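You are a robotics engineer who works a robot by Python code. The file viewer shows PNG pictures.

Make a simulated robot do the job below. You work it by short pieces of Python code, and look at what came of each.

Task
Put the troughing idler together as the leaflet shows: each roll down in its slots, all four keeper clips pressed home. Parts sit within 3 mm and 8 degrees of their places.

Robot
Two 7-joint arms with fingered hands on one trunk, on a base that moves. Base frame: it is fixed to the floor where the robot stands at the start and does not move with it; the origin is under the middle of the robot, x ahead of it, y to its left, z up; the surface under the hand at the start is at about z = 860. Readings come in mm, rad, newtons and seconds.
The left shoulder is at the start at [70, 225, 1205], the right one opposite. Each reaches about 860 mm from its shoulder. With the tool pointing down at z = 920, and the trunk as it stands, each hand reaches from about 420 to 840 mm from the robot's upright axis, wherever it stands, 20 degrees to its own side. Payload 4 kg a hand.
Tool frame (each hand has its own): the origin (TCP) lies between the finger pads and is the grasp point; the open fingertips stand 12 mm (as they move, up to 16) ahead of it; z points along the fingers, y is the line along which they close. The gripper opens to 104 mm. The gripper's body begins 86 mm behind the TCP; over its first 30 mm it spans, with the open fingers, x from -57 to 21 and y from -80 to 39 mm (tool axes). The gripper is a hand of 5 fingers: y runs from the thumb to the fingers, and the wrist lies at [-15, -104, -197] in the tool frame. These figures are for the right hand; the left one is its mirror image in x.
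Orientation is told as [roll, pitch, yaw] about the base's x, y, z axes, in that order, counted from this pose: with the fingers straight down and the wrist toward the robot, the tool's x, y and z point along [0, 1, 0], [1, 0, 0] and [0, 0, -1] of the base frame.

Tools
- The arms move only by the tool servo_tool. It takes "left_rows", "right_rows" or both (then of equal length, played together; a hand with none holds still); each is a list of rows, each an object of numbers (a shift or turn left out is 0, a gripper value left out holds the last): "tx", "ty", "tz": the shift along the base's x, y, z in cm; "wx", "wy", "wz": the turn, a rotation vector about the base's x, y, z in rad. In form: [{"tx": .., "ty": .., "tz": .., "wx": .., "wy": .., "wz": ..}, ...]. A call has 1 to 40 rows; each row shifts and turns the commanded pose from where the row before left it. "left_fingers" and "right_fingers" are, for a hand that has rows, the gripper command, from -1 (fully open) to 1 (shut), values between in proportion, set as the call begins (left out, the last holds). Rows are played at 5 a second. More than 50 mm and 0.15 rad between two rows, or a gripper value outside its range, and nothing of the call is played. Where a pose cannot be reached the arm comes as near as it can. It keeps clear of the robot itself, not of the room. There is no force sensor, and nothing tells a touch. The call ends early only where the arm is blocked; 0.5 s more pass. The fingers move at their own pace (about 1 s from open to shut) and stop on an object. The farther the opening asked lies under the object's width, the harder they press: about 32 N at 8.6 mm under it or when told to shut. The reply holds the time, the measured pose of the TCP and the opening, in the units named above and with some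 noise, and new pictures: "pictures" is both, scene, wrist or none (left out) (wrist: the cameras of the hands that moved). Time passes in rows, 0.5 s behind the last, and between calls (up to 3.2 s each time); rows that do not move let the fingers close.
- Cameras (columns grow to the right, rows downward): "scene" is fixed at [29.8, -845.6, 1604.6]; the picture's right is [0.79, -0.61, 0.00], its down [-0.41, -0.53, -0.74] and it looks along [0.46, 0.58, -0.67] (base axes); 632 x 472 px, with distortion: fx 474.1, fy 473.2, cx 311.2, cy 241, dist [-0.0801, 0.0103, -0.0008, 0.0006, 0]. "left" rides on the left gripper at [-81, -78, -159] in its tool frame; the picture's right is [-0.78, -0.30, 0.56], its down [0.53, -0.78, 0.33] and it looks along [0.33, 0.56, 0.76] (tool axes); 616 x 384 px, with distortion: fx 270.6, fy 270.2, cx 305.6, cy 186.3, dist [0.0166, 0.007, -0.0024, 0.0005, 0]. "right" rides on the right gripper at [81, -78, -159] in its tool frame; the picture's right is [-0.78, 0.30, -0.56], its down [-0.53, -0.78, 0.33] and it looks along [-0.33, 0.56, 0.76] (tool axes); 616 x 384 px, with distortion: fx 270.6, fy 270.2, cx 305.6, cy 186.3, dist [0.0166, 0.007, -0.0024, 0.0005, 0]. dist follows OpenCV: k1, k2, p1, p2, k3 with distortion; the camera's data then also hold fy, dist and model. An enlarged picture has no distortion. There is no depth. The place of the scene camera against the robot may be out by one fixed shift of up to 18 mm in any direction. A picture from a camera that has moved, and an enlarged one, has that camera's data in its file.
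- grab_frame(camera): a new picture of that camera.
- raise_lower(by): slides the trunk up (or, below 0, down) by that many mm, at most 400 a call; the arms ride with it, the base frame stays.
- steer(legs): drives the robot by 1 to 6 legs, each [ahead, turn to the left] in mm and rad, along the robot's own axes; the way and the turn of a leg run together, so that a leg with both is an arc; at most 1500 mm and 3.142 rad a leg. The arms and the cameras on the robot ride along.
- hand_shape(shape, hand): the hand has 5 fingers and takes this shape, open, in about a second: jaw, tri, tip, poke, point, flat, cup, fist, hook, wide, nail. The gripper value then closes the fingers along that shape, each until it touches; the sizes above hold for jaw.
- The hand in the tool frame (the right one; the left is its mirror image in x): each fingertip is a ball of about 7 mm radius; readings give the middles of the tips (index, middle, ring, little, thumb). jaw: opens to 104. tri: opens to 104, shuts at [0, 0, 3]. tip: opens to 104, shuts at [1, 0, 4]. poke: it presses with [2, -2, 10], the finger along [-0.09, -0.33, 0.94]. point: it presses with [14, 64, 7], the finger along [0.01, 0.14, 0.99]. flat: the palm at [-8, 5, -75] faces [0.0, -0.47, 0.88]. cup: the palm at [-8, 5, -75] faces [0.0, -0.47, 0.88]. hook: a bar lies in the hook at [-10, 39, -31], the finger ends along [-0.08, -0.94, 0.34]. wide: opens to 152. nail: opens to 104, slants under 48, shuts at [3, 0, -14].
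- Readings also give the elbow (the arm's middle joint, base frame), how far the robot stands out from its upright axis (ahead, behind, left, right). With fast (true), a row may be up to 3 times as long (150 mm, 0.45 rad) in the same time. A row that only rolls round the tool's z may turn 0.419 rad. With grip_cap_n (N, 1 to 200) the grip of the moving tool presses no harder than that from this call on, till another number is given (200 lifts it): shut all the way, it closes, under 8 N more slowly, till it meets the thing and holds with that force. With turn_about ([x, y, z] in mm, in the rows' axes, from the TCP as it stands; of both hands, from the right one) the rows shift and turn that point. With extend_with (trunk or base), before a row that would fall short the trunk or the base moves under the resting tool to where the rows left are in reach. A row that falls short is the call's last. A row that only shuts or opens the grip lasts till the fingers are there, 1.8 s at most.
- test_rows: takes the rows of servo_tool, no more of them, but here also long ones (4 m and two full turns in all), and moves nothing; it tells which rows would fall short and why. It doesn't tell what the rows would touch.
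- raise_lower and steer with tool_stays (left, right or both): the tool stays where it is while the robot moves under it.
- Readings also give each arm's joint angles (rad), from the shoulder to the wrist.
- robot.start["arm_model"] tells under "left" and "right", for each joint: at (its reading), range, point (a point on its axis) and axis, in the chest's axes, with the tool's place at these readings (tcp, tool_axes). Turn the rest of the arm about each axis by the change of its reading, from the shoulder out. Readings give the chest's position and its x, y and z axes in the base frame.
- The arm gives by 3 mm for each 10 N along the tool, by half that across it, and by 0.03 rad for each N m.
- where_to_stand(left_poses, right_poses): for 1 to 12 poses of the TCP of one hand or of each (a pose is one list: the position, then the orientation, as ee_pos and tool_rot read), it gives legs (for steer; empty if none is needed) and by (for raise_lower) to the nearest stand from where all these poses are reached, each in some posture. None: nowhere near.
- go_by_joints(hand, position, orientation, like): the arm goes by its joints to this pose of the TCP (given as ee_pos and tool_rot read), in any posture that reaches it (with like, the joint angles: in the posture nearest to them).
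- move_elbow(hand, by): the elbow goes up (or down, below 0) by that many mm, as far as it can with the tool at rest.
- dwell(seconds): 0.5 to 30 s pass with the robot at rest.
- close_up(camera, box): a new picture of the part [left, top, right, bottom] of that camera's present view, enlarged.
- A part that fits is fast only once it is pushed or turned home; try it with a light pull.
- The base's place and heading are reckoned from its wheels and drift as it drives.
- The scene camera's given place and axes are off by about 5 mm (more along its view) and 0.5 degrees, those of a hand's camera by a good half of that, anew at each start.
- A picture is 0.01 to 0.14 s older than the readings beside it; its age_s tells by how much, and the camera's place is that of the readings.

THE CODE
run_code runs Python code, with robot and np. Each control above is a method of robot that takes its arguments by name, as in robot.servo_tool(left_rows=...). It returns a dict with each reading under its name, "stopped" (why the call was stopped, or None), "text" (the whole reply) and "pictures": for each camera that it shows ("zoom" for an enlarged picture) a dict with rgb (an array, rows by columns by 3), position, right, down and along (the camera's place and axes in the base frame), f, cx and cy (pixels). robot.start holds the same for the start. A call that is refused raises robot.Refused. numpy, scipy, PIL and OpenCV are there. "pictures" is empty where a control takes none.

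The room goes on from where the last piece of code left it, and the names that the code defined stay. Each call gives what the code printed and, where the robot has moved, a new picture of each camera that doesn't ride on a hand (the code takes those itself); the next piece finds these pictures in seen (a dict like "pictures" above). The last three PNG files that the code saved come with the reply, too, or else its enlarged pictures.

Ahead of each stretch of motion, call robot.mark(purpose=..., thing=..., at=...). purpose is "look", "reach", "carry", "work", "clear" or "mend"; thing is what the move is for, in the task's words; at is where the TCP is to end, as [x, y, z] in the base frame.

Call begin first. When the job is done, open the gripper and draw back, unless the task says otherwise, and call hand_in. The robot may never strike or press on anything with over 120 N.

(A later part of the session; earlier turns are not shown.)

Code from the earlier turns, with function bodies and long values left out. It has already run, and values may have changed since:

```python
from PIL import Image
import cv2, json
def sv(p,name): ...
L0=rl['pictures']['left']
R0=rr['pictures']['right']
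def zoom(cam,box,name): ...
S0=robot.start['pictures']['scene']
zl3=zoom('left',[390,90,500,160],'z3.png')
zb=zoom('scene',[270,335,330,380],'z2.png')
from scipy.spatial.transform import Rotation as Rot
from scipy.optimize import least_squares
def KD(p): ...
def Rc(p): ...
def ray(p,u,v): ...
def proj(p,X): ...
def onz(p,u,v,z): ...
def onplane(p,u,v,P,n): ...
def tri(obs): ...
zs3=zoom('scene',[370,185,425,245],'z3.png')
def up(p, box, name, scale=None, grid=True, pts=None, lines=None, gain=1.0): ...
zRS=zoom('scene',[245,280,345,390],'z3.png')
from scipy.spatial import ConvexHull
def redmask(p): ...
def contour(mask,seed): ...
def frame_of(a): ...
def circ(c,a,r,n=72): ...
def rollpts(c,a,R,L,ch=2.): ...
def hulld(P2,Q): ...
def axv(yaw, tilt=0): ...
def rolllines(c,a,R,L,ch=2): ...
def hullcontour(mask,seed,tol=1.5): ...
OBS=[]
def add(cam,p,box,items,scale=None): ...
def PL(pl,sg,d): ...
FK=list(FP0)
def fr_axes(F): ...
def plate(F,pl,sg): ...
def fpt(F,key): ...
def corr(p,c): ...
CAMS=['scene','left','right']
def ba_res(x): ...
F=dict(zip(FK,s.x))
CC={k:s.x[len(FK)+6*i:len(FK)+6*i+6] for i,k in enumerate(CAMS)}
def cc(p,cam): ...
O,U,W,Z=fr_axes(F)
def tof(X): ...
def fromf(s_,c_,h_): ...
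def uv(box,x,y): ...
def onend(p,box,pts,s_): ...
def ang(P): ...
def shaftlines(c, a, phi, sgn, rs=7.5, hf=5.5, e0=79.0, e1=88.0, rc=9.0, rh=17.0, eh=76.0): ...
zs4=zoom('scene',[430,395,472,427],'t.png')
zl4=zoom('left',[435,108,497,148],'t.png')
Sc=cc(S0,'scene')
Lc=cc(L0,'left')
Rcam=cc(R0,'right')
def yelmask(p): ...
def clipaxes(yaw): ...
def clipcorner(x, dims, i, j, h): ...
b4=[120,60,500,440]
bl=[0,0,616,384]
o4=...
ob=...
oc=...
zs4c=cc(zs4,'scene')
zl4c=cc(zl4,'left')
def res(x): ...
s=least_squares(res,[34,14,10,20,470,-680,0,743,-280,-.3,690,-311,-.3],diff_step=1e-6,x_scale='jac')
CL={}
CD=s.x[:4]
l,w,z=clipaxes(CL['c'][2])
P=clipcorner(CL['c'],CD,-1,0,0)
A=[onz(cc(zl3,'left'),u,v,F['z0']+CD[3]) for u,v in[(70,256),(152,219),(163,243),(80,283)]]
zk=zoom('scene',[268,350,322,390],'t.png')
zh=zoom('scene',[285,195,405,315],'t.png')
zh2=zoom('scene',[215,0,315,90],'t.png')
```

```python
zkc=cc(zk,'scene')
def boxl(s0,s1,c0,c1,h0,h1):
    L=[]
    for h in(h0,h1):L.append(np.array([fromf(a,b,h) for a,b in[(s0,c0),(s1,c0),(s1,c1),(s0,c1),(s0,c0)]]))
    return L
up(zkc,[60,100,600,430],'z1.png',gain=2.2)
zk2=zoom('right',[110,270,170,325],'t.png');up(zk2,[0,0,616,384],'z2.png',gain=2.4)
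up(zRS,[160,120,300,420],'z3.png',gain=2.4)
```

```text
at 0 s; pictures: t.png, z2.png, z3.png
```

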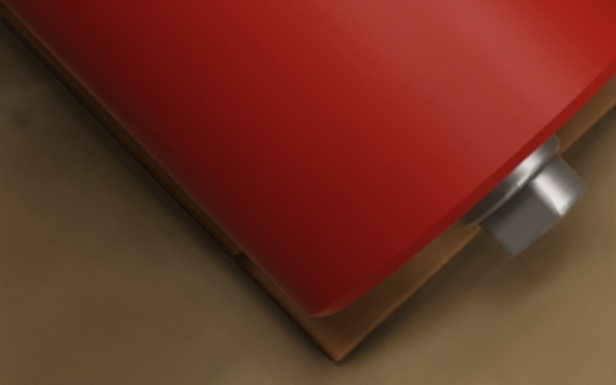

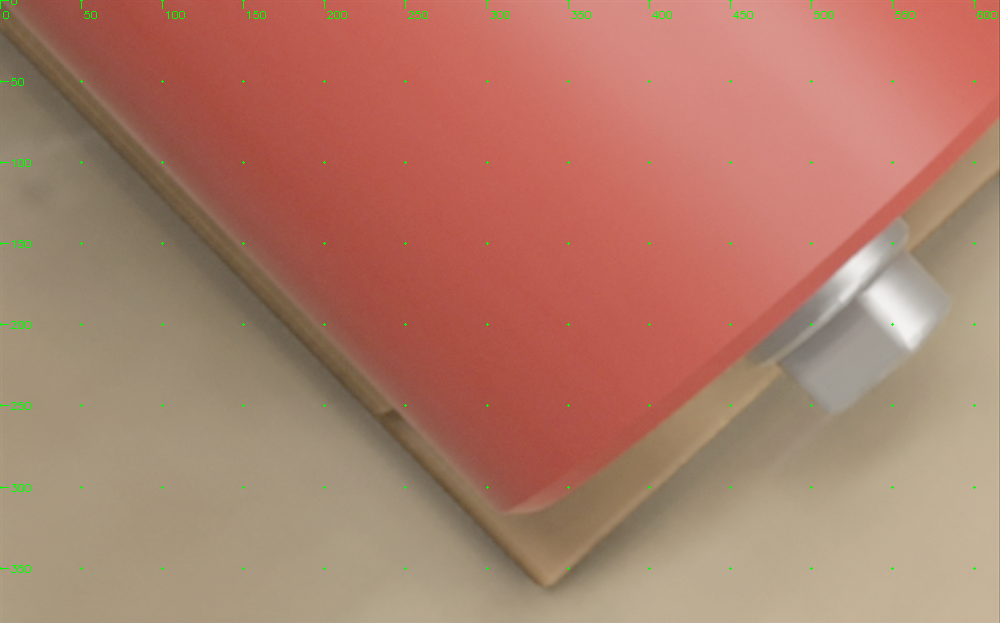

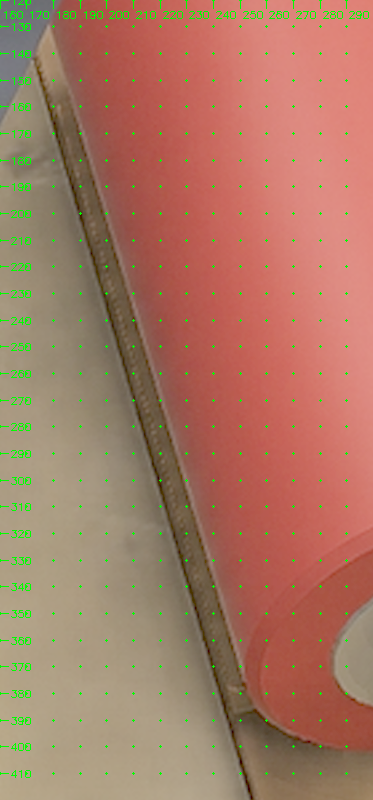

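```python
zb_c=cc(zb,'scene')
up(zb_c,[40,290,200,472],'z1.png',gain=2.4)
zRSc=cc(zRS,'scene')
for q in [(231,714),(229,686),(243,690),(253,706)]:
    print(q,tof(onplane(zRSc,*uv([160,120,300,420],*q),fromf(-209.6,0,0),U)))
print(tof(tri([(zRSc,*uv([160,120,300,420],229,686)),(cc(zk2,'right'),*uv([0,0,616,384],379,414))])[0]))
AM=robot.start['arm_model']
def fk(hand,q,chest=np.array([0.2,0.3,1204.8])):
    m=AM[hand];R=np.eye(3);t=np.zeros(3);pts=[]
    for i in range(7):
        p=np.array(m['point'][i]);a=np.array(m['axis'][i]);a=a/np.linalg.norm(a)
        pts.append(R@p+t+chest)
        Ri=Rot.from_rotvec(a*(q[i]-m['at'][i])).as_matrix()
        t=t+R@(p-Ri@p);R=R@Ri
    return R@np.array(m['tcp'])+t+chest,R@np.array(m['tool_axes']).T,np.array(pts)
R0m=np.array([[0,1,0],[1,0,0],[0,0,-1.]]).T
def rpy2R(r): return Rot.from_euler('xyz',r).as_matrix()@R0m
def R2rpy(R): return Rot.from_matrix(R@R0m.T).as_euler('xyz')
def ik(hand,P,R,q0):
    rg=np.array(AM[hand]['range']);q0=np.clip(q0,rg[:,0]+1e-3,rg[:,1]-1e-3)
    def f(q):
        p,r,_=fk(hand,q);return np.r_[p-P,200*Rot.from_matrix(r@R.T).as_rotvec(),0.5*(q-q0)]
    s=least_squares(f,q0,bounds=(rg[:,0],rg[:,1]));return s.x,np.linalg.norm(s.fun[:6]),np.min(np.r_[s.x-rg[:,0],rg[:,1]-s.x]),fk(hand,s.x)[2][3]
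def RV(v,deg): return Rot.from_rotvec(np.array(v)/np.linalg.norm(v)*np.radians(deg)).as_matrix()
RF=RV(Z,np.degrees(F['yaw']))@R0m
def Rb(beta,wing=0): return RV(W,20*wing)@RV(-U,beta)@RF   # wing=+1 left (its +U end raised)
print(Rb(0,1)[:,0],Rb(30)[:,2]@W)
def seat(pl):
    if pl=='C': return fromf(0,0,F['hc']+7.5),U,Z
    P,a,w,n=plate(F,'I',pl);return P+a*F['Lw']/2+7.5*n,a*pl,n
qr=np.array(robot.start['right_joint angles'])
for n,P,R in [('B pick',fromf(320,-174.6,38),Rb(20)),('B place',seat('C')[0],Rb(-17)),('RM pick',fromf(85,-174.6,38),Rb(-25)),('RM place',seat(1)[0],Rb(61,1)),('RR pick',fromf(-150,-174.6,38),Rb(-15)),('RR place',seat(-1)[0],Rb(39,-1))]:
    print(n,P,ik('right',P,R,qr))
```

```text
(231, 714) [-209.6  -206.75    8.03]
(229, 686) [-209.6  -206.74   15.89]
(243, 690) [-209.6  -204.59   13.78]
(253, 706) [-209.6  -203.19    8.63]
[-209.67 -206.95   16.03]
[0.33 0.88 0.34] 0.5
B pick [490.38  40.91 897.13] (array([ 0.36, -0.16, -0.96,  1.78, -0.77, -1.75,  1.05]), np.float64(0.005719655617759155), np.float64(0.24085560603622483), array([ 193.65, -155.69,  906.12]))
B place [ 540.89 -320.11  944.63] (array([ 0.61,  0.49, -0.14,  1.76,  0.42, -1.98,  0.52]), np.float64(0.003416844417416421), np.float64(0.03178892371531594), array([ 254.7 , -376.89,  977.05]))
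RM pick [ 407.49 -178.99  897.13] (array([ 0.56,  0.65, -0.65,  2.17,  0.75, -2.01,  1.25]), np.float64(0.00893244050294987), np.float64(8.881784197001252e-16), array([ 226.35, -413.98,  983.77]))
RM place [ 606.1  -147.12  980.94] (array([ 0.28,  0.24, -0.71,  1.85, -1.2 , -1.17,  1.62]), np.float64(0.008819301681412582), np.float64(0.6398429899534406), array([ 174.91, -289.92,  898.33]))
RR pick [ 324.6  -398.89  897.13] (array([-0.38,  0.76,  0.49,  2.36,  0.75, -1.73,  0.57]), np.float64(0.002366021115038152), np.float64(0.1486983655347811), array([  -1.07, -457.99,  982.04]))
RR place [ 475.68 -493.1   980.94] (array([-0.18,  0.36,  0.51,  2.24,  0.16, -0.89, -0.07]), np.float64(0.004717318157520569), np.float64(0.2737740476104906), array([  32.72, -351.04,  901.82]))
at 0 s; pictures: z1.png
```

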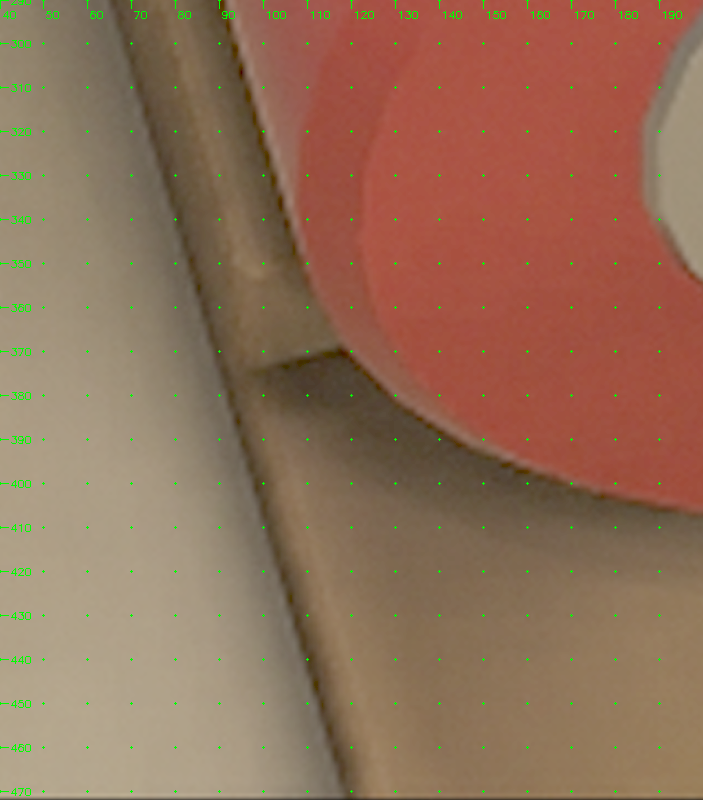

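```python
from scipy.spatial.transform import Slerp
# tool pose from the (noise-free) camera pose
TOOL0={h:(np.array(AM[h]['tcp'])+[0.2,0.3,1204.8],R0m.copy()) for h in('left','right')}
rs=[robot.grab_frame(camera='right') for i in range(8)]
print(np.array([r['right_ee_pos'] for r in rs]).mean(0),np.array([r['right_ee_pos'] for r in rs]).std(0),np.array([r['right_tool_rot'] for r in rs]).mean(0)*1000,np.array([r['pictures']['right']['position'] for r in rs]).std(0))
print(np.array([r['left_ee_pos'] for r in rs]).mean(0),np.array([r['left_tool_rot'] for r in rs]).mean(0)*1000,TOOL0['left'][0],TOOL0['right'][0], rs[-1]['time'])
def path(P0,R0_,wps,v=42.,w=0.125,blend=40.,acc=3,n=None,vend=None):
    Ps=[np.array(P0,float)]+[np.array(p,float) for p,_ in wps];Rs=[R0_]+[r for _,r in wps]
    seg=[max(np.linalg.norm(Ps[i+1]-Ps[i]),Rot.from_matrix(Rs[i+1]@Rs[i].T).magnitude()*v/w,1e-3) for i in range(len(wps))]
    S=np.r_[0,np.cumsum(seg)];sl=Slerp(S,Rot.from_matrix(np.array(Rs)))
    def raw(s_):
        s_=np.clip(s_,0,S[-1]);return np.stack([np.interp(s_,S,np.array(Ps)[:,k]) for k in range(3)],-1),sl(s_)
    def sm(s_):
        b=min(blend,s_,S[-1]-s_)
        if b<1e-6: p,r=raw(np.array([s_]));return p[0],r[0].as_matrix()
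        p,r=raw(np.linspace(s_-b,s_+b,21));return p.mean(0),r.mean().as_matrix()
    if n is None:
        n=1
        while True:
            wt=np.minimum(1,np.minimum((np.arange(n)+1)/(acc+0.),(n-np.arange(n))/(acc+1.)))
            if S[-1]*wt.max()/wt.sum()<=v:break
            n+=1
    wt=np.minimum(1,np.minimum((np.arange(n)+1)/(acc+0.),(n-np.arange(n))/(acc+1.)))
    return [sm(s_) for s_ in np.minimum(S[-1]*np.cumsum(wt)/wt.sum(),S[-1])]
def torows(P0,R0_,poses):
    rows=[]
    for p,r in poses:
        d=(p-P0)/10;wv=Rot.from_matrix(r@R0_.T).as_rotvec()
        rows.append(dict(tx=float(d[0]),ty=float(d[1]),tz=float(d[2]),wx=float(wv[0]),wy=float(wv[1]),wz=float(wv[2])));P0,R0_=p,r
    return rows
CMD={h:TOOL0[h] for h in TOOL0}
# parking pose of the left arm: beside the table's left end, camera along the frame
def lookpose(camf,aimf,u,v,yawdeg):
    cam=fromf(*camf);d=fromf(*aimf)-cam;d/=np.linalg.norm(d)
    dt=R0m.T@ray(L0,u,v)[1]
    Ry=RV(Z,yawdeg)@RF;d0=Ry@dt
    ax=np.cross(d0,d);R=Rot.from_rotvec(ax/np.linalg.norm(ax)*np.arccos(d0@d)).as_matrix()@Ry
    return cam-R@np.array([-81,-78,-159.]),R
ql=np.array(robot.start['left_joint angles'])
for camf in[(540,-170,430),(560,-140,400)]:
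  for yw in(-45,-60,-75):
    P,R=lookpose(camf,(60,0,100),460,190,yw)
    q,e,m,el=ik('left',P,R,ql);print(camf,yw,tof(P),np.degrees(R2rpy(R)),q,round(e,2),round(m,2),tof(el),tof(fk('left',q)[2][5]))
```

```text
Traceback (most recent call last):
  File "code26", line 6, in <module>
    print(np.array([r['right_ee_pos'] for r in rs]).mean(0),np.array([r['right_ee_pos'] for r in rs]).std(0),np.array([r['right_tool_rot'] for r in rs]).mean(0)*1000,np.array([r['pictures']['right']['position'] for r in rs]).std(0))
                    ~^^^^^^^^^^^^^^^^
KeyError: 'right_ee_pos'
at 0 s; pictures: none, as the robot has not moved
```

```python
print(rs[0].keys(),rs[0]['text'],np.array([r['pictures']['right']['position'] for r in rs]).std(0))
def path(P0,R0_,wps,v=42.,w=0.125,blend=40.,acc=3,n=None):
    Ps=[np.array(P0,float)]+[np.array(p,float) for p,_ in wps];Rs=[R0_]+[r for _,r in wps]
    seg=[max(np.linalg.norm(Ps[i+1]-Ps[i]),Rot.from_matrix(Rs[i+1]@Rs[i].T).magnitude()*v/w,1e-3) for i in range(len(wps))]
    S=np.r_[0,np.cumsum(seg)];sl=Slerp(S,Rot.from_matrix(np.array(Rs)))
    def raw(s_):
        s_=np.clip(s_,0,S[-1]);return np.stack([np.interp(s_,S,np.array(Ps)[:,k]) for k in range(3)],-1),sl(s_)
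    def sm(s_):
        b=min(blend,s_,S[-1]-s_)
        if b<1e-6: p,r=raw(np.array([s_]));return p[0],r[0].as_matrix()
        p,r=raw(np.linspace(s_-b,s_+b,21));return p.mean(0),r.mean().as_matrix()
    def wts(n): return np.minimum(1,np.minimum((np.arange(n)+1)/(acc+0.),(n-np.arange(n))/(acc+1.)))
    if n is None:
        n=1
        while S[-1]*wts(n).max()/wts(n).sum()>v: n+=1
    wt=wts(n)
    return [sm(s_) for s_ in np.minimum(S[-1]*np.cumsum(wt)/wt.sum(),S[-1])]
def torows(P0,R0_,poses):
    rows=[]
    for p,r in poses:
        d=(p-P0)/10;wv=Rot.from_matrix(r@R0_.T).as_rotvec()
        rows.append(dict(tx=float(d[0]),ty=float(d[1]),tz=float(d[2]),wx=float(wv[0]),wy=float(wv[1]),wz=float(wv[2])));P0,R0_=p,r
    return rows
CMD={h:TOOL0[h] for h in TOOL0}
def lookpose(camf,aimf,u,v,yawdeg):
    cam=fromf(*camf);d=fromf(*aimf)-cam;d/=np.linalg.norm(d)
    dt=R0m.T@ray(L0,u,v)[1]
    Ry=RV(Z,yawdeg)@RF;d0=Ry@dt
    ax=np.cross(d0,d);R=Rot.from_rotvec(ax/np.linalg.norm(ax)*np.arccos(d0@d)).as_matrix()@Ry
    return cam-R@np.array([-81,-78,-159.]),R
ql=np.array(robot.start['left_joint angles'])
for camf in[(540,-170,430),(560,-140,400)]:
  for yw in(-30,-45,-60,-75):
    P,R=lookpose(camf,(60,0,100),460,190,yw)
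    q,e,m,el=ik('left',P,R,ql);print(camf,yw,tof(P),np.degrees(R2rpy(R)),q,round(e,2),round(m,2),tof(el),tof(fk('left',q)[2][5]))
```

```text
dict_keys(['stopped', 'text', 'taken', 'pictures']) taken [0. 0. 0.]
(540, -170, 430) -30 [456.32 -44.4  306.92] [-29.45 -27.14 -51.43] [ 1.2   0.3  -0.22  0.99  1.51 -1.57 -0.46] 0.0 0.44 [ 537.92 -382.54  250.1 ] [ 636.75 -132.4   405.58]
(540, -170, 430) -45 [447.81 -35.02 324.13] [-19.36 -32.99 -63.33] [ 1.27  0.26 -0.21  0.89  1.54 -1.59 -0.69] 0.0 0.42 [ 529.39 -369.85  269.24] [ 632.49 -118.05  419.17]
(540, -170, 430) -60 [437.44 -29.85 341.88] [ -7.51 -36.75 -76.9 ] [ 1.33  0.22 -0.2   0.82  1.57 -1.63 -0.9 ] 0.01 0.38 [ 521.26 -359.81  287.44] [ 625.88 -106.95  434.51]
(540, -170, 430) -75 [425.6  -29.04 359.52] [  5.56 -38.01 -91.65] [ 1.38  0.19 -0.19  0.77  1.59 -1.67 -1.1 ] 0.01 0.34 [ 513.74 -352.28  303.03] [617.17 -99.48 451.03]
(560, -140, 400) -30 [463.83 -21.29 279.24] [-33.77 -27.65 -51.75] [ 1.29  0.25 -0.24  0.68  1.56 -1.57 -0.64] 0.01 0.44 [ 528.36 -367.67  274.51] [653.44 -99.32 368.63]
(560, -140, 400) -45 [456.08 -11.83 296.56] [-23.83 -34.23 -63.11] [ 1.38  0.21 -0.25  0.53  1.59 -1.6  -0.89] 0.01 0.41 [ 519.24 -355.66  303.07] [649.48 -84.88 381.98]
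(560, -140, 400) -60 [446.73  -6.58 314.59] [-11.86 -38.79 -76.42] [ 1.48  0.18 -0.25  0.37  1.63 -1.64 -1.15] 0.02 0.34 [ 509.54 -346.83  334.15] [643.45 -73.7  397.23]
(560, -140, 400) -75 [436.15  -5.64 332.67] [  1.74 -40.85 -91.32] [ 1.59  0.14 -0.28  0.2   1.66 -1.69 -1.41] 0.08 0.16 [ 497.86 -341.2   369.98] [635.59 -66.21 413.81]
at 0 s; pictures: none, as the robot has not moved
```

```python
PL_,RL_=lookpose((575,-195,450),(60,0,100),460,190,-35)
q,e,m,el=ik('left',PL_,RL_,ql);print(tof(PL_),q,e,m,tof(el))
bB=18
RB=Rb(bB);PB=fromf(320.3+5,-174.6,38.5)
pre=PB-RB[:,2]*75
pr=path(*CMD['right'],[(fromf(-60,-215,200),Rb(8)),(fromf(250,-210,150),RB),(pre,RB)],blend=90)
pl=path(*CMD['left'],[(PL_,RL_)],n=12)
print(len(pr));pl=pl+[pl[-1]]*(len(pr)-len(pl))
rr_=torows(*CMD['right'],pr);rl_=torows(*CMD['left'],pl)
t=robot.test_rows(left_rows=rl_,right_rows=rr_);print(t['text'])
```

```text
[489.88 -62.77 335.13] [ 1.25  0.34 -0.16  0.96  1.54 -1.64 -0.53] 0.003956167271290141 0.3711977136307423 [ 552.02 -388.31  266.05]
18
right hand would fall short: row 4, 5, 6, 7, 8, 9, 10, 11, 12, 13, 14, 15, 16, 17 (row 4: joint 4 at its end (1 is at the shoulder); short by 18.0 mm and 0.035 rad; another posture of the arm reaches the last pose; with extend_with the robot looks for a place from which the rows are in reach)
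left fingertips at the last pose, as now bent (base frame): [[678.0, 115.0, 1223.0], [693.0, 119.0, 1217.0], [709.0, 127.0, 1214.0], [722.0, 146.0, 1222.0], [625.0, 200.0, 1163.0]]
right fingertips at the last pose, as now bent (base frame): [[525.0, 40.0, 984.0], [520.0, 23.0, 983.0], [513.0, 8.0, 987.0], [501.0, -4.0, 1004.0], [419.0, 73.0, 949.0]]
at 0 s; pictures: scene
```

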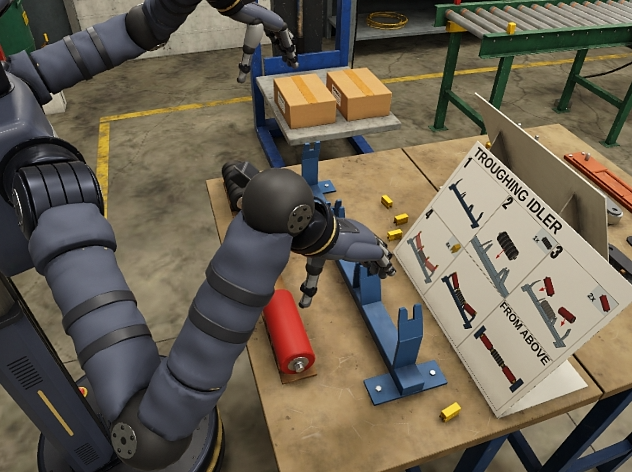

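```python
pr=path(*CMD['right'],[(fromf(-60,-100,215),Rb(0)),(fromf(200,-160,170),Rb(12)),(pre,RB)],blend=90)
pl=path(*CMD['left'],[(PL_,RL_)],n=12)
print(len(pr));pl=pl+[pl[-1]]*(len(pr)-len(pl))
rr_=torows(*CMD['right'],pr);rl_=torows(*CMD['left'],pl)
t=robot.test_rows(left_rows=rl_,right_rows=rr_);print(t['text'])
q=qr;q2=ql
def segd(a,b,c,d):
    t=np.linspace(0,1,15)[:,None];A=a+(b-a)*t;B=c+(d-c)*t
    return np.linalg.norm(A[:,None]-B[None],axis=2).min()
for (p,r),(p2,r2) in zip(pr,pl):
    q,e,m,el=ik('right',p,r,q);q2,e2,m2,el2=ik('left',p2,r2,q2)
    wr=fk('right',q)[2][5];wl=fk('left',q2)[2][5]
    SR=[(el,wr),(wr,p),(wr,p+r@[81,-78,-159])];SL=[(el2,wl),(wl,p2),(wl,p2+r2@[-81,-78,-159]),(np.array([70,225,1205.]),el2)]
    print(tof(p),q,round(m,2),tof(el),round(min(segd(*a,*b) for a in SR for b in SL)))
```

```text
17
every row is in reach
left fingertips at the last pose, as now bent (base frame): [[678.0, 115.0, 1223.0], [693.0, 119.0, 1217.0], [709.0, 127.0, 1214.0], [722.0, 146.0, 1222.0], [625.0, 200.0, 1163.0]]
right fingertips at the last pose, as now bent (base frame): [[525.0, 39.0, 984.0], [520.0, 23.0, 983.0], [513.0, 7.0, 987.0], [501.0, -4.0, 1005.0], [419.0, 73.0, 949.0]]
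[-227.51 -117.72  245.51] [-0.25  1.08  1.05  2.14  1.34 -1.81  0.15] 0.2 [-365.09 -392.63  206.74] 324
[-200.54 -114.86  240.6 ] [-0.25  1.11  0.97  2.2   1.31 -1.77  0.29] 0.24 [-367.53 -388.22  214.71] 321
[-160.07 -110.58  233.23] [-0.25  1.19  0.84  2.29  1.25 -1.7   0.54] 0.23 [-373.67 -376.94  238.57] 319
[-119.66 -107.27  225.89] [-0.26  1.35  0.7   2.35  1.21 -1.6   0.81] 0.17 [-380.65 -360.51  283.91] 321
[ -79.4  -106.85  218.66] [-0.34  1.58  0.62  2.39  1.19 -1.46  1.11] 0.12 [-378.18 -339.37  353.54] 326
[ -39.31 -109.38  211.54] [-0.48  1.81  0.65  2.42  1.17 -1.36  1.4 ] 0.09 [-353.8  -310.13  419.42] 333
[   0.63 -114.83  204.53] [-0.6   2.02  0.71  2.44  1.14 -1.32  1.65] 0.07 [-313.92 -277.66  465.04] 326
[  40.4  -123.17  197.62] [-0.71  2.21  0.78  2.45  1.11 -1.33  1.86] 0.07 [-265.66 -247.55  494.28] 324
[  80.14 -132.34  190.75] [-0.8   2.39  0.85  2.43  1.09 -1.36  2.04] 0.08 [-211.37 -222.47  512.  ] 324
[ 119.84 -141.52  183.79] [-0.87  2.56  0.92  2.39  1.1  -1.4   2.18] 0.01 [-154.65 -204.8   520.41] 319
[ 158.94 -150.97  175.16] [-1.15  2.57  1.19  2.35  1.01 -1.63  2.14] 0.0 [-136.61 -168.48  455.72] 310
[ 197.22 -160.79  164.27] [-1.15  2.57  1.17  2.34  0.97 -1.52  2.15] 0.0 [-136.68 -168.39  455.42] 298
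[ 234.67 -170.97  151.09] [-1.15  2.57  1.15  2.34  0.92 -1.41  2.17] 0.0 [-136.81 -168.24  454.93] 267
[ 271.34 -181.51  135.74] [-1.15  2.57  1.11  2.33  0.86 -1.3   2.18] 0.0 [-137.   -168.05  454.32] 233
[ 298.32 -189.64  122.79] [-1.15  2.57  1.09  2.32  0.82 -1.22  2.2 ] 0.0 [-137.16 -167.91  453.82] 208
[ 316.31 -195.06  114.15] [-1.15  2.57  1.07  2.31  0.79 -1.17  2.21] 0.0 [-137.27 -167.82  453.51] 192
[ 325.3  -197.78  109.83] [-1.15  2.57  1.06  2.31  0.77 -1.14  2.21] 0.0 [-137.33 -167.79  453.37] 185
at 0 s; pictures: scene
```

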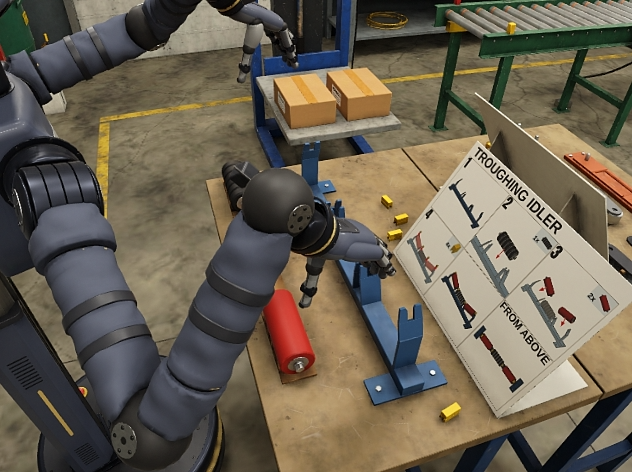

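```python
def gv(op): return float(np.clip(1-2*op/104.,-1,1))
LOG=[]
def show(r,h='right'):
    print('t',r['time'],'stopped',r['stopped'],'| pos',tof(r[h+'_ee_pos']),'cmd',tof(CMD[h][0]),'open',r[h+'_opening'],'q',r[h+'_joint angles'],'elbow',tof(r[h+'_elbow']),'chest z',r['chest position'][2])
def go(right=None,left=None,rf=None,lf=None,pictures='wrist',test=True,**kw):
    args={}
    if right is not None: args['right_rows']=torows(*CMD['right'],right)
    if left is not None: args['left_rows']=torows(*CMD['left'],left)
    if test:
        t=robot.test_rows(**args)
        if 'every row is in reach' not in t['text']: print(t['text']);raise RuntimeError('not in reach')
    if rf is not None: args['right_fingers']=rf
    if lf is not None: args['left_fingers']=lf
    r=robot.servo_tool(pictures=pictures,**args,**kw)
    if right is not None: CMD['right']=right[-1]
    if left is not None: CMD['left']=left[-1]
    LOG.append(r)
    for h in(['right'] if right is not None else [])+(['left'] if left is not None else []): show(r,h)
    if r['stopped'] or 'short' in r['text']: print(r['text'])
    return r
pr=path(*CMD['right'],[(fromf(-90,-40,220),Rb(0)),(fromf(140,-100,185),Rb(8)),(pre+U*-40+Z*20,RB),(pre,RB)],blend=70)
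pl=path(*CMD['left'],[(PL_,RL_)],n=12);pl=pl+[pl[-1]]*(len(pr)-len(pl))
robot.mark(purpose='reach',thing='black centre roll',at=list(PB))
r=go(right=pr,left=pl,rf=gv(86))
print(r['text'])
R1=r['pictures']['right'];L1=r['pictures']['left'];sv(R1,'z1.png');sv(L1,'z2.png')
```

```text
t 4.7 stopped None | pos [ 324.42 -197.72  110.17] cmd [ 325.3  -197.78  109.83] open 83.7 q [1.555, -0.031, -1.805, 1.873, 0.744, -1.977, 2.199] elbow [  68.56 -177.37  333.47] chest z 1202.5
t 4.7 stopped None | pos [488.77 -61.96 335.07] cmd [489.88 -62.77 335.13] open 103.7 q [1.312, 0.496, -0.52, 0.956, 1.864, -1.463, -0.552] elbow [ 583.24 -414.65  286.77] chest z 1202.5
time: 4.7
left_ee_pos: [655.3, 159.1, 1194.2]
left_tool_rot: [-0.447, -0.525, -0.955]
left_opening: 103.7
left_shape: jaw
left_fingertips: [[-5.2, 57.3, 2.7], [10.6, 58.5, 4.1], [28.0, 59.8, 0.4], [43.1, 57.1, -18.5], [0.0, -58.6, 2.5]]
left_joint angles: [1.312, 0.496, -0.52, 0.956, 1.864, -1.463, -0.552]
left_elbow: [358.6, 371.9, 1145.9]
right_ee_pos: [470.3, 53.2, 969.3]
right_tool_rot: [-0.006, -0.312, -0.359]
right_opening: 83.7
right_shape: jaw
right_fingertips: [[5.8, 50.6, 3.9], [-11.5, 50.3, 4.0], [-27.0, 50.6, 0.4], [-42.9, 51.2, -16.5], [-0.3, -51.2, 3.1]]
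right_joint angles: [1.555, -0.031, -1.805, 1.873, 0.744, -1.977, 2.199]
right_elbow: [399.1, -193.4, 1192.6]
left joints allow a turn about the tool's z of: [0.524, -2.618]
right joints allow a turn about the tool's z of: [0.873, -1.745]
trunk travel left (down, up): [-700.0, 240.0]
robot x, y, heading: [-1.7, -0.2, -0.003]
stands out: [732.0, 270.0, 449.0, 308.0]
chest position: [0.8, 1.0, 1202.5]
chest axes: [[1.0, 0.0, -0.0003], [0.0, 1.0, -0.0002], [0.0003, 0.0002, 1.0]]
at 5 s; pictures: scene, z1.png, z2.png
```

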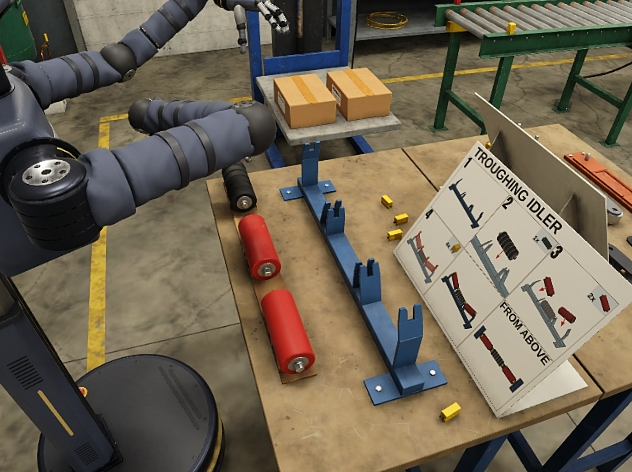

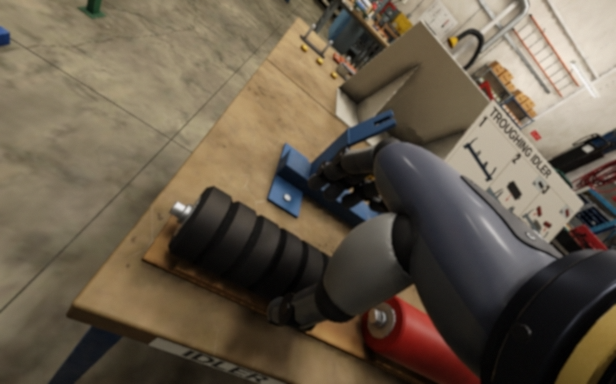

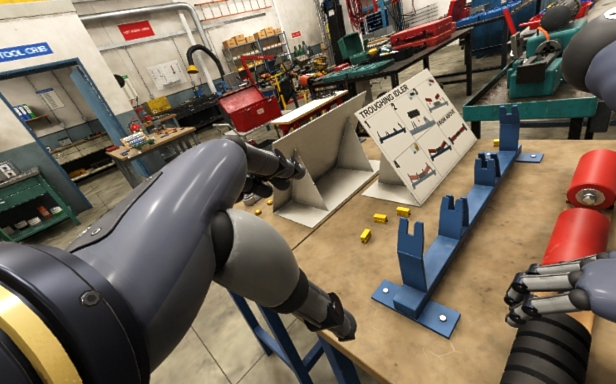

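```python
from scipy.ndimage import map_coordinates
class Cvx:
    def __init__(s,V,sharp=25,step=1.0):
        V=np.array(V,float);h=ConvexHull(V);s.V=V
        eq=h.equations;s.eq=np.unique(np.round(eq,5),axis=0)
        E={}
        for fi,sx in enumerate(h.simplices):
            for a,b in((0,1),(1,2),(0,2)):E.setdefault(tuple(sorted((sx[a],sx[b]))),[]).append(fi)
        P=[];T=[];N1=[];N2=[];SH=[]
        for (a,b),fs in E.items():
            n1,n2=eq[fs[0],:3],eq[fs[1],:3];an=np.degrees(np.arccos(np.clip(n1@n2,-1,1)))
            if an<0.5:continue
            L=np.linalg.norm(V[b]-V[a]);n=max(1,int(L/(step if L<45 else 3*step)))
            for t in(np.arange(n)+.5)/n:
                P.append(V[a]+t*(V[b]-V[a]));T.append((V[b]-V[a])/L);N1.append(n1);N2.append(n2);SH.append(an>sharp)
        s.P,s.T,s.N1,s.N2,s.SH=map(np.array,(P,T,N1,N2,SH))
def blocked(eq,o,X,eps=0.15):
    d=X-o;den=d@eq[:,:3].T;num=-(eq[:,:3]@o+eq[:,3]+eps)
    with np.errstate(divide='ignore',invalid='ignore'): t=num/den
    t0=np.where(den<0,t,-np.inf).max(1);t1=np.where(den>0,t,np.inf).min(1)
    return (t0<t1)&(t0<1)&(t1>0)
def visible(parts,pose,cam,occ=(),silonly=False):
    # parts in object coords, pose=(P,R); occ = list of (parts,pose)
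    P,R=pose;o=R.T@(np.array(cam['position'])-P);Xs=[];Ts=[]
    for c in parts:
        v=o-c.P;f1=(v*c.N1).sum(1)>0;f2=(v*c.N2).sum(1)>0
        m=(f1^f2)|((f1&f2&c.SH)&(not silonly));Xs.append(c.P[m]);Ts.append(c.T[m])
    X=np.vstack(Xs);T=np.vstack(Ts);Xw=X@R.T+P
    q=proj(cam,Xw);h,w=cam['rgb'].shape[:2]
    m=((Xw-cam['position'])@cam['along']>20)&(q[:,0]>4)&(q[:,1]>4)&(q[:,0]<w-5)&(q[:,1]<h-5)
    X,T,Xw=X[m],T[m],Xw[m];m=np.ones(len(X),bool)
    for pp,(P2,R2) in [(parts,pose)]+list(occ):
        o2=R2.T@(np.array(cam['position'])-P2);X2=(Xw-P2)@R2
        for c in pp:
            if len(X2): m&=~blocked(c.eq,o2,X2)
    return X[m],T[m]
_IM={}
def imf(p,sig):
    k=(id(p['rgb']),sig)
    if k not in _IM:
        a=(p['rgb'].astype(np.float32)/255)**0.7*255
        _IM[k]=(cv2.GaussianBlur(a,(0,0),sig),p['rgb'])
    return _IM[k][0]
def match(cam,pose,X,T,rng_mm,thr=2.0,sig=1.0):
    P,R=pose;Xw=X@R.T+P;q=proj(cam,Xw);t=proj(cam,Xw+0.2*T@R.T)-q
    tl=np.linalg.norm(t,axis=1,keepdims=True);t/=tl+1e-9;n=np.c_[-t[:,1],t[:,0]]
    ppm=cam['f']/np.median((Xw-cam['position'])@cam['along']);K=max(2.0,rng_mm*ppm)
    ds=np.arange(-K-1,K+1.01,0.5);im=imf(cam,sig);prof=0
    for off in(-1.5,0,1.5):
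        S=q[:,None]+ds[None,:,None]*n[:,None]+off*t[:,None]
        prof=prof+np.stack([map_coordinates(im[...,c],[S[...,1],S[...,0]],order=1,mode='nearest') for c in range(3)],-1)/3
    g=np.linalg.norm(prof[:,2:]-prof[:,:-2],axis=2);dd=ds[1:-1]
    pk=np.zeros_like(g,bool);pk[:,1:-1]=(g[:,1:-1]>=g[:,:-2])&(g[:,1:-1]>=g[:,2:])
    sc=np.where(pk,np.sqrt(g)*np.exp(-0.5*(dd/(0.9*K))**2),0);i=np.clip(sc.argmax(1),1,len(dd)-2);a=np.arange(len(X))
    g0,g1,g2=g[a,i-1],g[a,i],g[a,i+1];d=dd[i]+0.25*np.clip((g0-g2)/(g0-2*g1+g2-1e-6),-1,1)
    ok=(sc.max(1)>0)&(g1>thr)&(tl[:,0]>0.04*ppm)
    return X[ok],(q+d[:,None]*n)[ok],n[ok],np.minimum(1,g1[ok]/8)**.5/ppm
def eres(cam,pose,M):
    X,q,n,w=M;return ((proj(cam,X@pose[1].T+pose[0])-q)*n).sum(1)*w
def boxV(x0,x1,y0,y1,z0,z1): return [[x,y,z] for x in(x0,x1) for y in(y0,y1) for z in(z0,z1)]
def plateparts(low):
    t=F['t']/2;L=[Cvx(boxV(-t,t,-F['w'],F['w'],-low,0))]
    for sg in(-1,1):
        pr_=[(F['w'],0),(F['co'],F['H']),(F['ci'],F['H']),(F['sw']/2,F['H']-F['hch']),(F['sw']/2,0)]
        L.append(Cvx([[x,sg*c,h] for x in(-t,t) for c,h in pr_],sharp=20))
    return L
PLP={'C':plateparts(F['hc']-F['hbe']),'I':plateparts(52),'O':plateparts(28)}
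def ppose(pl,sg):
    P,a,w,n=plate(F,pl,sg);return P,np.array([np.cross(w,n),w,n]).T   # x = w x n = -U-ish
def cylV(prof,n=48):
    t=np.arange(n)*2*np.pi/n;return [[x,r*np.cos(a),r*np.sin(a)] for x,r in prof for a in t]
def shaftV(sg):
    V=[]
    for e,k in((79.3,0),(87.6,0),(88.3,.7)):
        rs_,hf=7.5-k,5.5-k;a0=np.arcsin(hf/rs_)
        for a in np.linspace(-a0,a0,9):
            for s2 in(-1,1):V.append([sg*e,rs_*np.sin(a),s2*rs_*np.cos(a)])
    return V
# roll coords: x along the axis, z along the flats, y across the flats
ENDS=[Cvx(shaftV(sg),sharp=28,step=.5) for sg in(-1,1)]+[Cvx(cylV([(sg*75.8,9),(sg*78.6,9),(sg*79.3,8.3)],36)) for sg in(-1,1)]+[Cvx(cylV([(sg*75,18.8),(sg*75.8,18.8)])) for sg in(-1,1)]
RED=[Cvx(cylV([(-75,29),(-73,31),(73,31),(75,29)],72))]+ENDS
BLK=[Cvx(cylV([(x0,28),(x0+3.3,31.4),(x0+21.7,31.4),(x0+25,28)],72)) for x0 in np.arange(-75,75,25.)]+ENDS
def rollR(phi,wing=0): # flats at phi (deg) from W toward Z
    R=RV(W,20*wing)@RV(-U,phi-90)@np.array([U,-W,Z]).T;return R
print(np.linalg.det(rollR(90)),np.linalg.det(ppose('C',1)[1]))
ALLPL=[(PLP[pl],ppose(pl,sg)) for pl in'CIO' for sg in(1,-1)]
def overlay(cam,objs,name,box=None,gain=1.4,occ=(),scale=None):
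    h,w=cam['rgb'].shape[:2]
    if box is None: box=[0,0,w,h]
    up(cam,box,name,gain=gain,grid=False,scale=scale);im=np.array(Image.open(name));l,t,r,b=box;sc=min(1000/(r-l),800/(b-t)) if scale is None else scale
    cols=[(0,255,255),(255,0,255),(0,255,0),(255,128,0)]
    for k,(parts,pose) in enumerate(objs):
        X,T=visible(parts,pose,cam,[o for j,o in enumerate(objs) if j!=k]+list(occ))
        if len(X):
            for q in(proj(cam,X@pose[1].T+pose[0])-[l,t])*sc: cv2.circle(im,tuple(np.round(q*8).astype(int)),7,cols[k%4],-1,cv2.LINE_AA,3)
    Image.fromarray(im).save(name);return im
CUR={'scene':S0,'left':L1,'right':R1}
def zoomat(camn,X,half_mm,minw=60):
    p=cc(CUR[camn],camn);q=proj(p,X)[0];d=(np.array(X)-p['position'])@p['along'];h,w=p['rgb'].shape[:2]
    hh=max(half_mm*p['f']/d,minw/2*h/w);hw=hh*w/h
    l=np.clip(q[0]-hw,0,w-2*hw);t=np.clip(q[1]-hh,0,h-2*hh)
    return robot.close_up(camera=camn,box=[int(max(l,0)),int(max(t,0)),int(min(l+2*hw,w)),int(min(t+2*hh,h))])['pictures']['zoom']
ZS={}
for camn in('scene','left'):
    for nm,X in(('OL',plate(F,'O',1)[0]),('CL',fromf(96,0,85)),('CR',fromf(-96,0,85)),('OR',plate(F,'O',-1)[0])):
        ZS[camn,nm]=zoomat(camn,X,48)
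ZS['right','OL']=zoomat('right',plate(F,'O',1)[0],48)
for camn in('scene','left','right'): ZS[camn,'B']=zoomat(camn,fromf(320+(60 if camn=='right' else -60),-174.6,38.5),55)
overlay(cc(ZS['left','CL'],'left'),ALLPL,'z1.png');overlay(cc(ZS['scene','CR'],'scene'),ALLPL,'z2.png')
poseB=(fromf(320.3,-174.6,38.5),rollR(127))
overlay(cc(ZS['right','B'],'right'),[(BLK,poseB)],'z3.png',gain=1.8)
```

```text
0.9999999999999999 0.9999999999999999
at 5 s; pictures: z1.png, z2.png, z3.png
```

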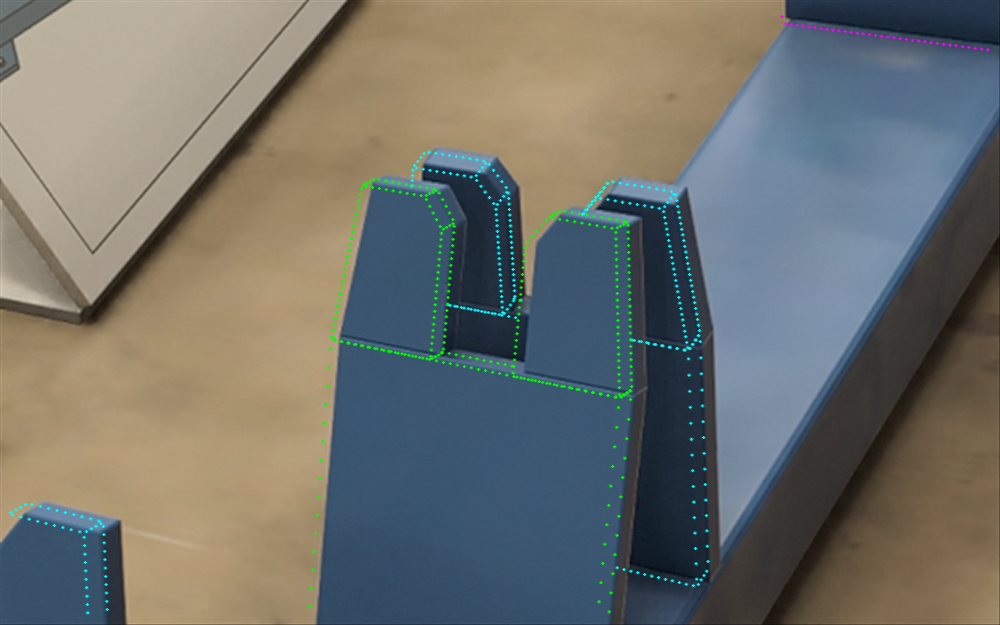

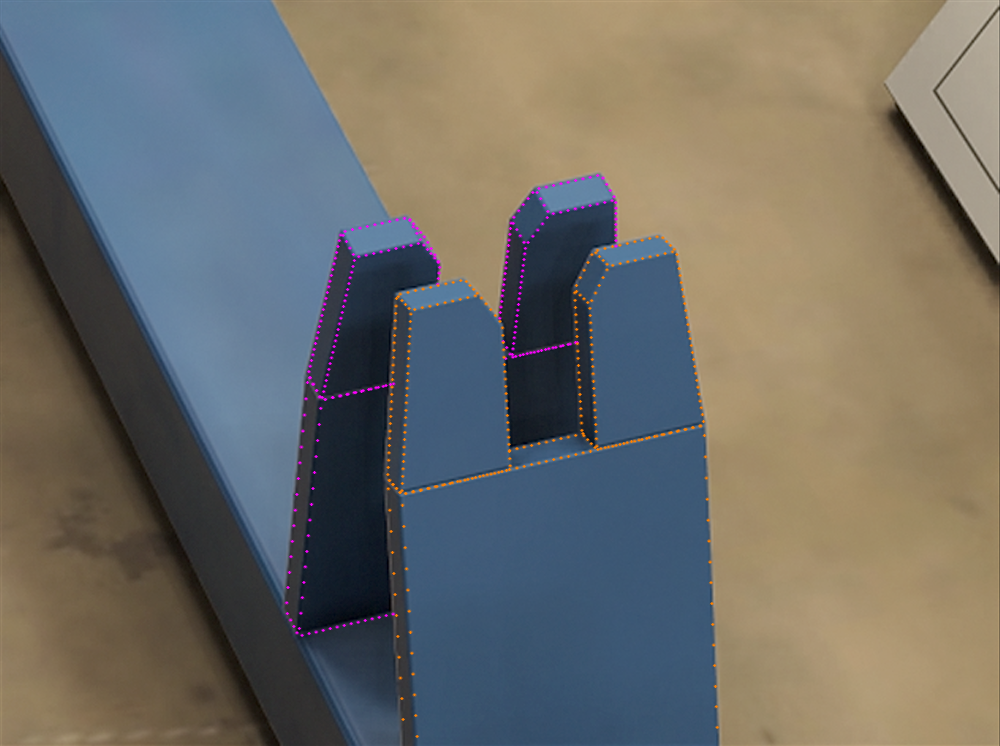

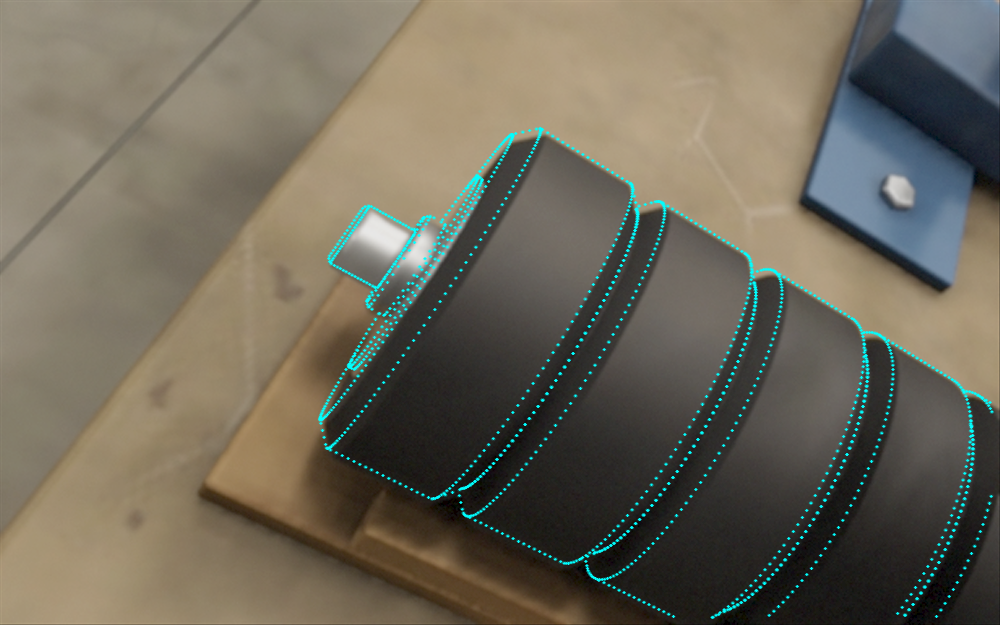

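```python
def coarse(cam,objs,vis,R_mm=5):
    im=imf(cam,1.5);gx=np.stack([cv2.Sobel(im[...,c],cv2.CV_32F,1,0) for c in range(3)],-1);gy=np.stack([cv2.Sobel(im[...,c],cv2.CV_32F,0,1) for c in range(3)],-1)
    Q=[];N=[];D=[]
    for (parts,(P,R)),(X,T) in zip(objs,vis):
        if len(X)==0:continue
        Xw=X@R.T+P;q=proj(cam,Xw);t=proj(cam,Xw+.2*T@R.T)-q;t/=np.linalg.norm(t,axis=1,keepdims=True)+1e-9
        Q.append(q);N.append(np.c_[-t[:,1],t[:,0]]);D.append((Xw-cam['position'])@cam['along'])
    Q=np.vstack(Q);N=np.vstack(N);K=int(R_mm*cam['f']/np.median(np.concatenate(D)));h,w=im.shape[:2];best=(-1,0,0)
    st=max(1,K//14)
    for du in range(-K,K+1,st):
        for dv in range(-K,K+1,st):
            u=np.clip(np.round(Q[:,0]+du).astype(int),0,w-1);v=np.clip(np.round(Q[:,1]+dv).astype(int),0,h-1)
            s_=np.sqrt(np.linalg.norm(gx[v,u]*N[:,:1]+gy[v,u]*N[:,1:],axis=1)).mean()
            if s_>best[0]:best=(s_,du,dv)
    return best[1],best[2]
def shifted(cam,d):
    q=dict(cam);q['cx']=cam['cx']+d[0];q['cy']=cam['cy']+d[1];return q
def fit_shift(cam,objs,occ=(),R_mm=4,verbose=True,keep=None):
    vis=[visible(p,po,cam,[o for j,o in enumerate(objs) if j!=k]+list(occ)) for k,(p,po) in enumerate(objs)]
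    if keep is not None: vis=[(X[keep(X@po[1].T+po[0])],T[keep(X@po[1].T+po[0])]) if len(X) else (X,T) for (X,T),(p,po) in zip(vis,objs)]
    d=np.array(coarse(cam,objs,vis,R_mm),float)
    for rng in(1.0,.6,.5):
        c2=shifted(cam,d);Ms=[(po,match(c2,po,X,T,rng)) for (p,po),(X,T) in zip(objs,vis) if len(X)]
        Ms=[m for m in Ms if len(m[1][0])]
        s=least_squares(lambda d:np.concatenate([eres(shifted(cam,d),po,M) for po,M in Ms]),d,loss='cauchy',f_scale=.2);d=s.x
    if verbose:print('  shift px',d,'n',len(s.fun),'med mm',round(float(np.median(abs(s.fun))),3))
    return shifted(cam,d)
def addvirt(camn,raw,fitc,pls):
    for pl,sg in pls:
        for kind in('to','se'):
            for cs in(-1,1):
                key=('p',pl,sg,kind,cs,1);u,v=proj(fitc,fpt(F,key))[0];OBS.append((camn,raw,key,u,v))
NM={'OL':[('O',1)],'OR':[('O',-1)],'CL':[('C',1),('I',1)],'CR':[('C',-1),('I',-1)]}
def near(pls,r=45):
    C_=np.mean([plate(F,*p)[0] for p in pls],0);return lambda X:np.linalg.norm(X-C_,axis=1)<r
for (camn,nm),z in ZS.items():
    if nm=='B':continue
    print(camn,nm,end='');fc=fit_shift(cc(z,camn),ALLPL,keep=near(NM[nm]));addvirt(camn,z,fc,NM[nm])
    if (camn,nm)==('right','OL'): overlay(fc,ALLPL,'z1.png')
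    if (camn,nm)==('left','CR'): overlay(fc,ALLPL,'z2.png')
def runba():
    global F,CC,O,U,W,Z,ALLPL,RF
    x0=np.r_[[F[k] for k in FK],np.concatenate([CC[k] for k in CAMS])]
    s=least_squares(ba_res,x0,x_scale='jac',loss='soft_l1')
    F=dict(zip(FK,map(float,s.x)));CC={k:s.x[len(FK)+6*i:len(FK)+6*i+6] for i,k in enumerate(CAMS)}
    O,U,W,Z=fr_axes(F);RF=RV(Z,np.degrees(F['yaw']))@R0m
    ALLPL=[(PLP[pl],ppose(pl,sg)) for pl in'CIO' for sg in(1,-1)]
    print({k:round(F[k],2) for k in FK[:12]},np.degrees(F['yaw']),np.degrees(F['th']))
    for k in CAMS:print(k,CC[k][:3],np.degrees(CC[k][3:]))
    e=np.linalg.norm(s.fun[:2*len(OBS)].reshape(-1,2),axis=1)*.25;print('err',np.median(e),e.max(),e[-8:])
runba()
```

```text
scene OL  shift px [ 1.15 -0.55] n 392 med mm 0.09
scene CL  shift px [0.74 0.07] n 667 med mm 0.089
scene CR  shift px [-0.84 -0.98] n 587 med mm 0.104
scene OR  shift px [-0.3  -0.55] n 382 med mm 0.081
left OL  shift px [8.12 0.29] n 359 med mm 0.182
left CL  shift px [ 7.45 -2.17] n 567 med mm 0.147
left CR  shift px [ 4.88 -3.86] n 606 med mm 0.121
left OR  shift px [ 2.94 -5.22] n 386 med mm 0.143
right OL  shift px [-0.51 -2.03] n 358 med mm 0.1
{'cx': 539.53, 'cy': -318.31, 'z0': 857.6, 'yaw': -0.36, 'sc': 83.11, 'hc': 78.42, 'si': 109.72, 'hi': 86.84, 'th': 0.35, 'Lw': 166.3, 't': 4.81, 'H': 25.45} -20.706431004771986 19.988658235910364
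scene [-3.76 -0.98  8.45] [ 0.3  -0.18  0.23]
left [-1.9  -0.2  -0.75] [-0.18 -0.2   0.22]
right [-4.16  0.37 -2.18] [ 0.01 -0.17 -0.05]
err 0.15747691112888998 0.8887007720226768 [0.18 0.12 0.08 0.06 0.01 0.02 0.05 0.08]
at 5 s; pictures: z2.png, z1.png
```

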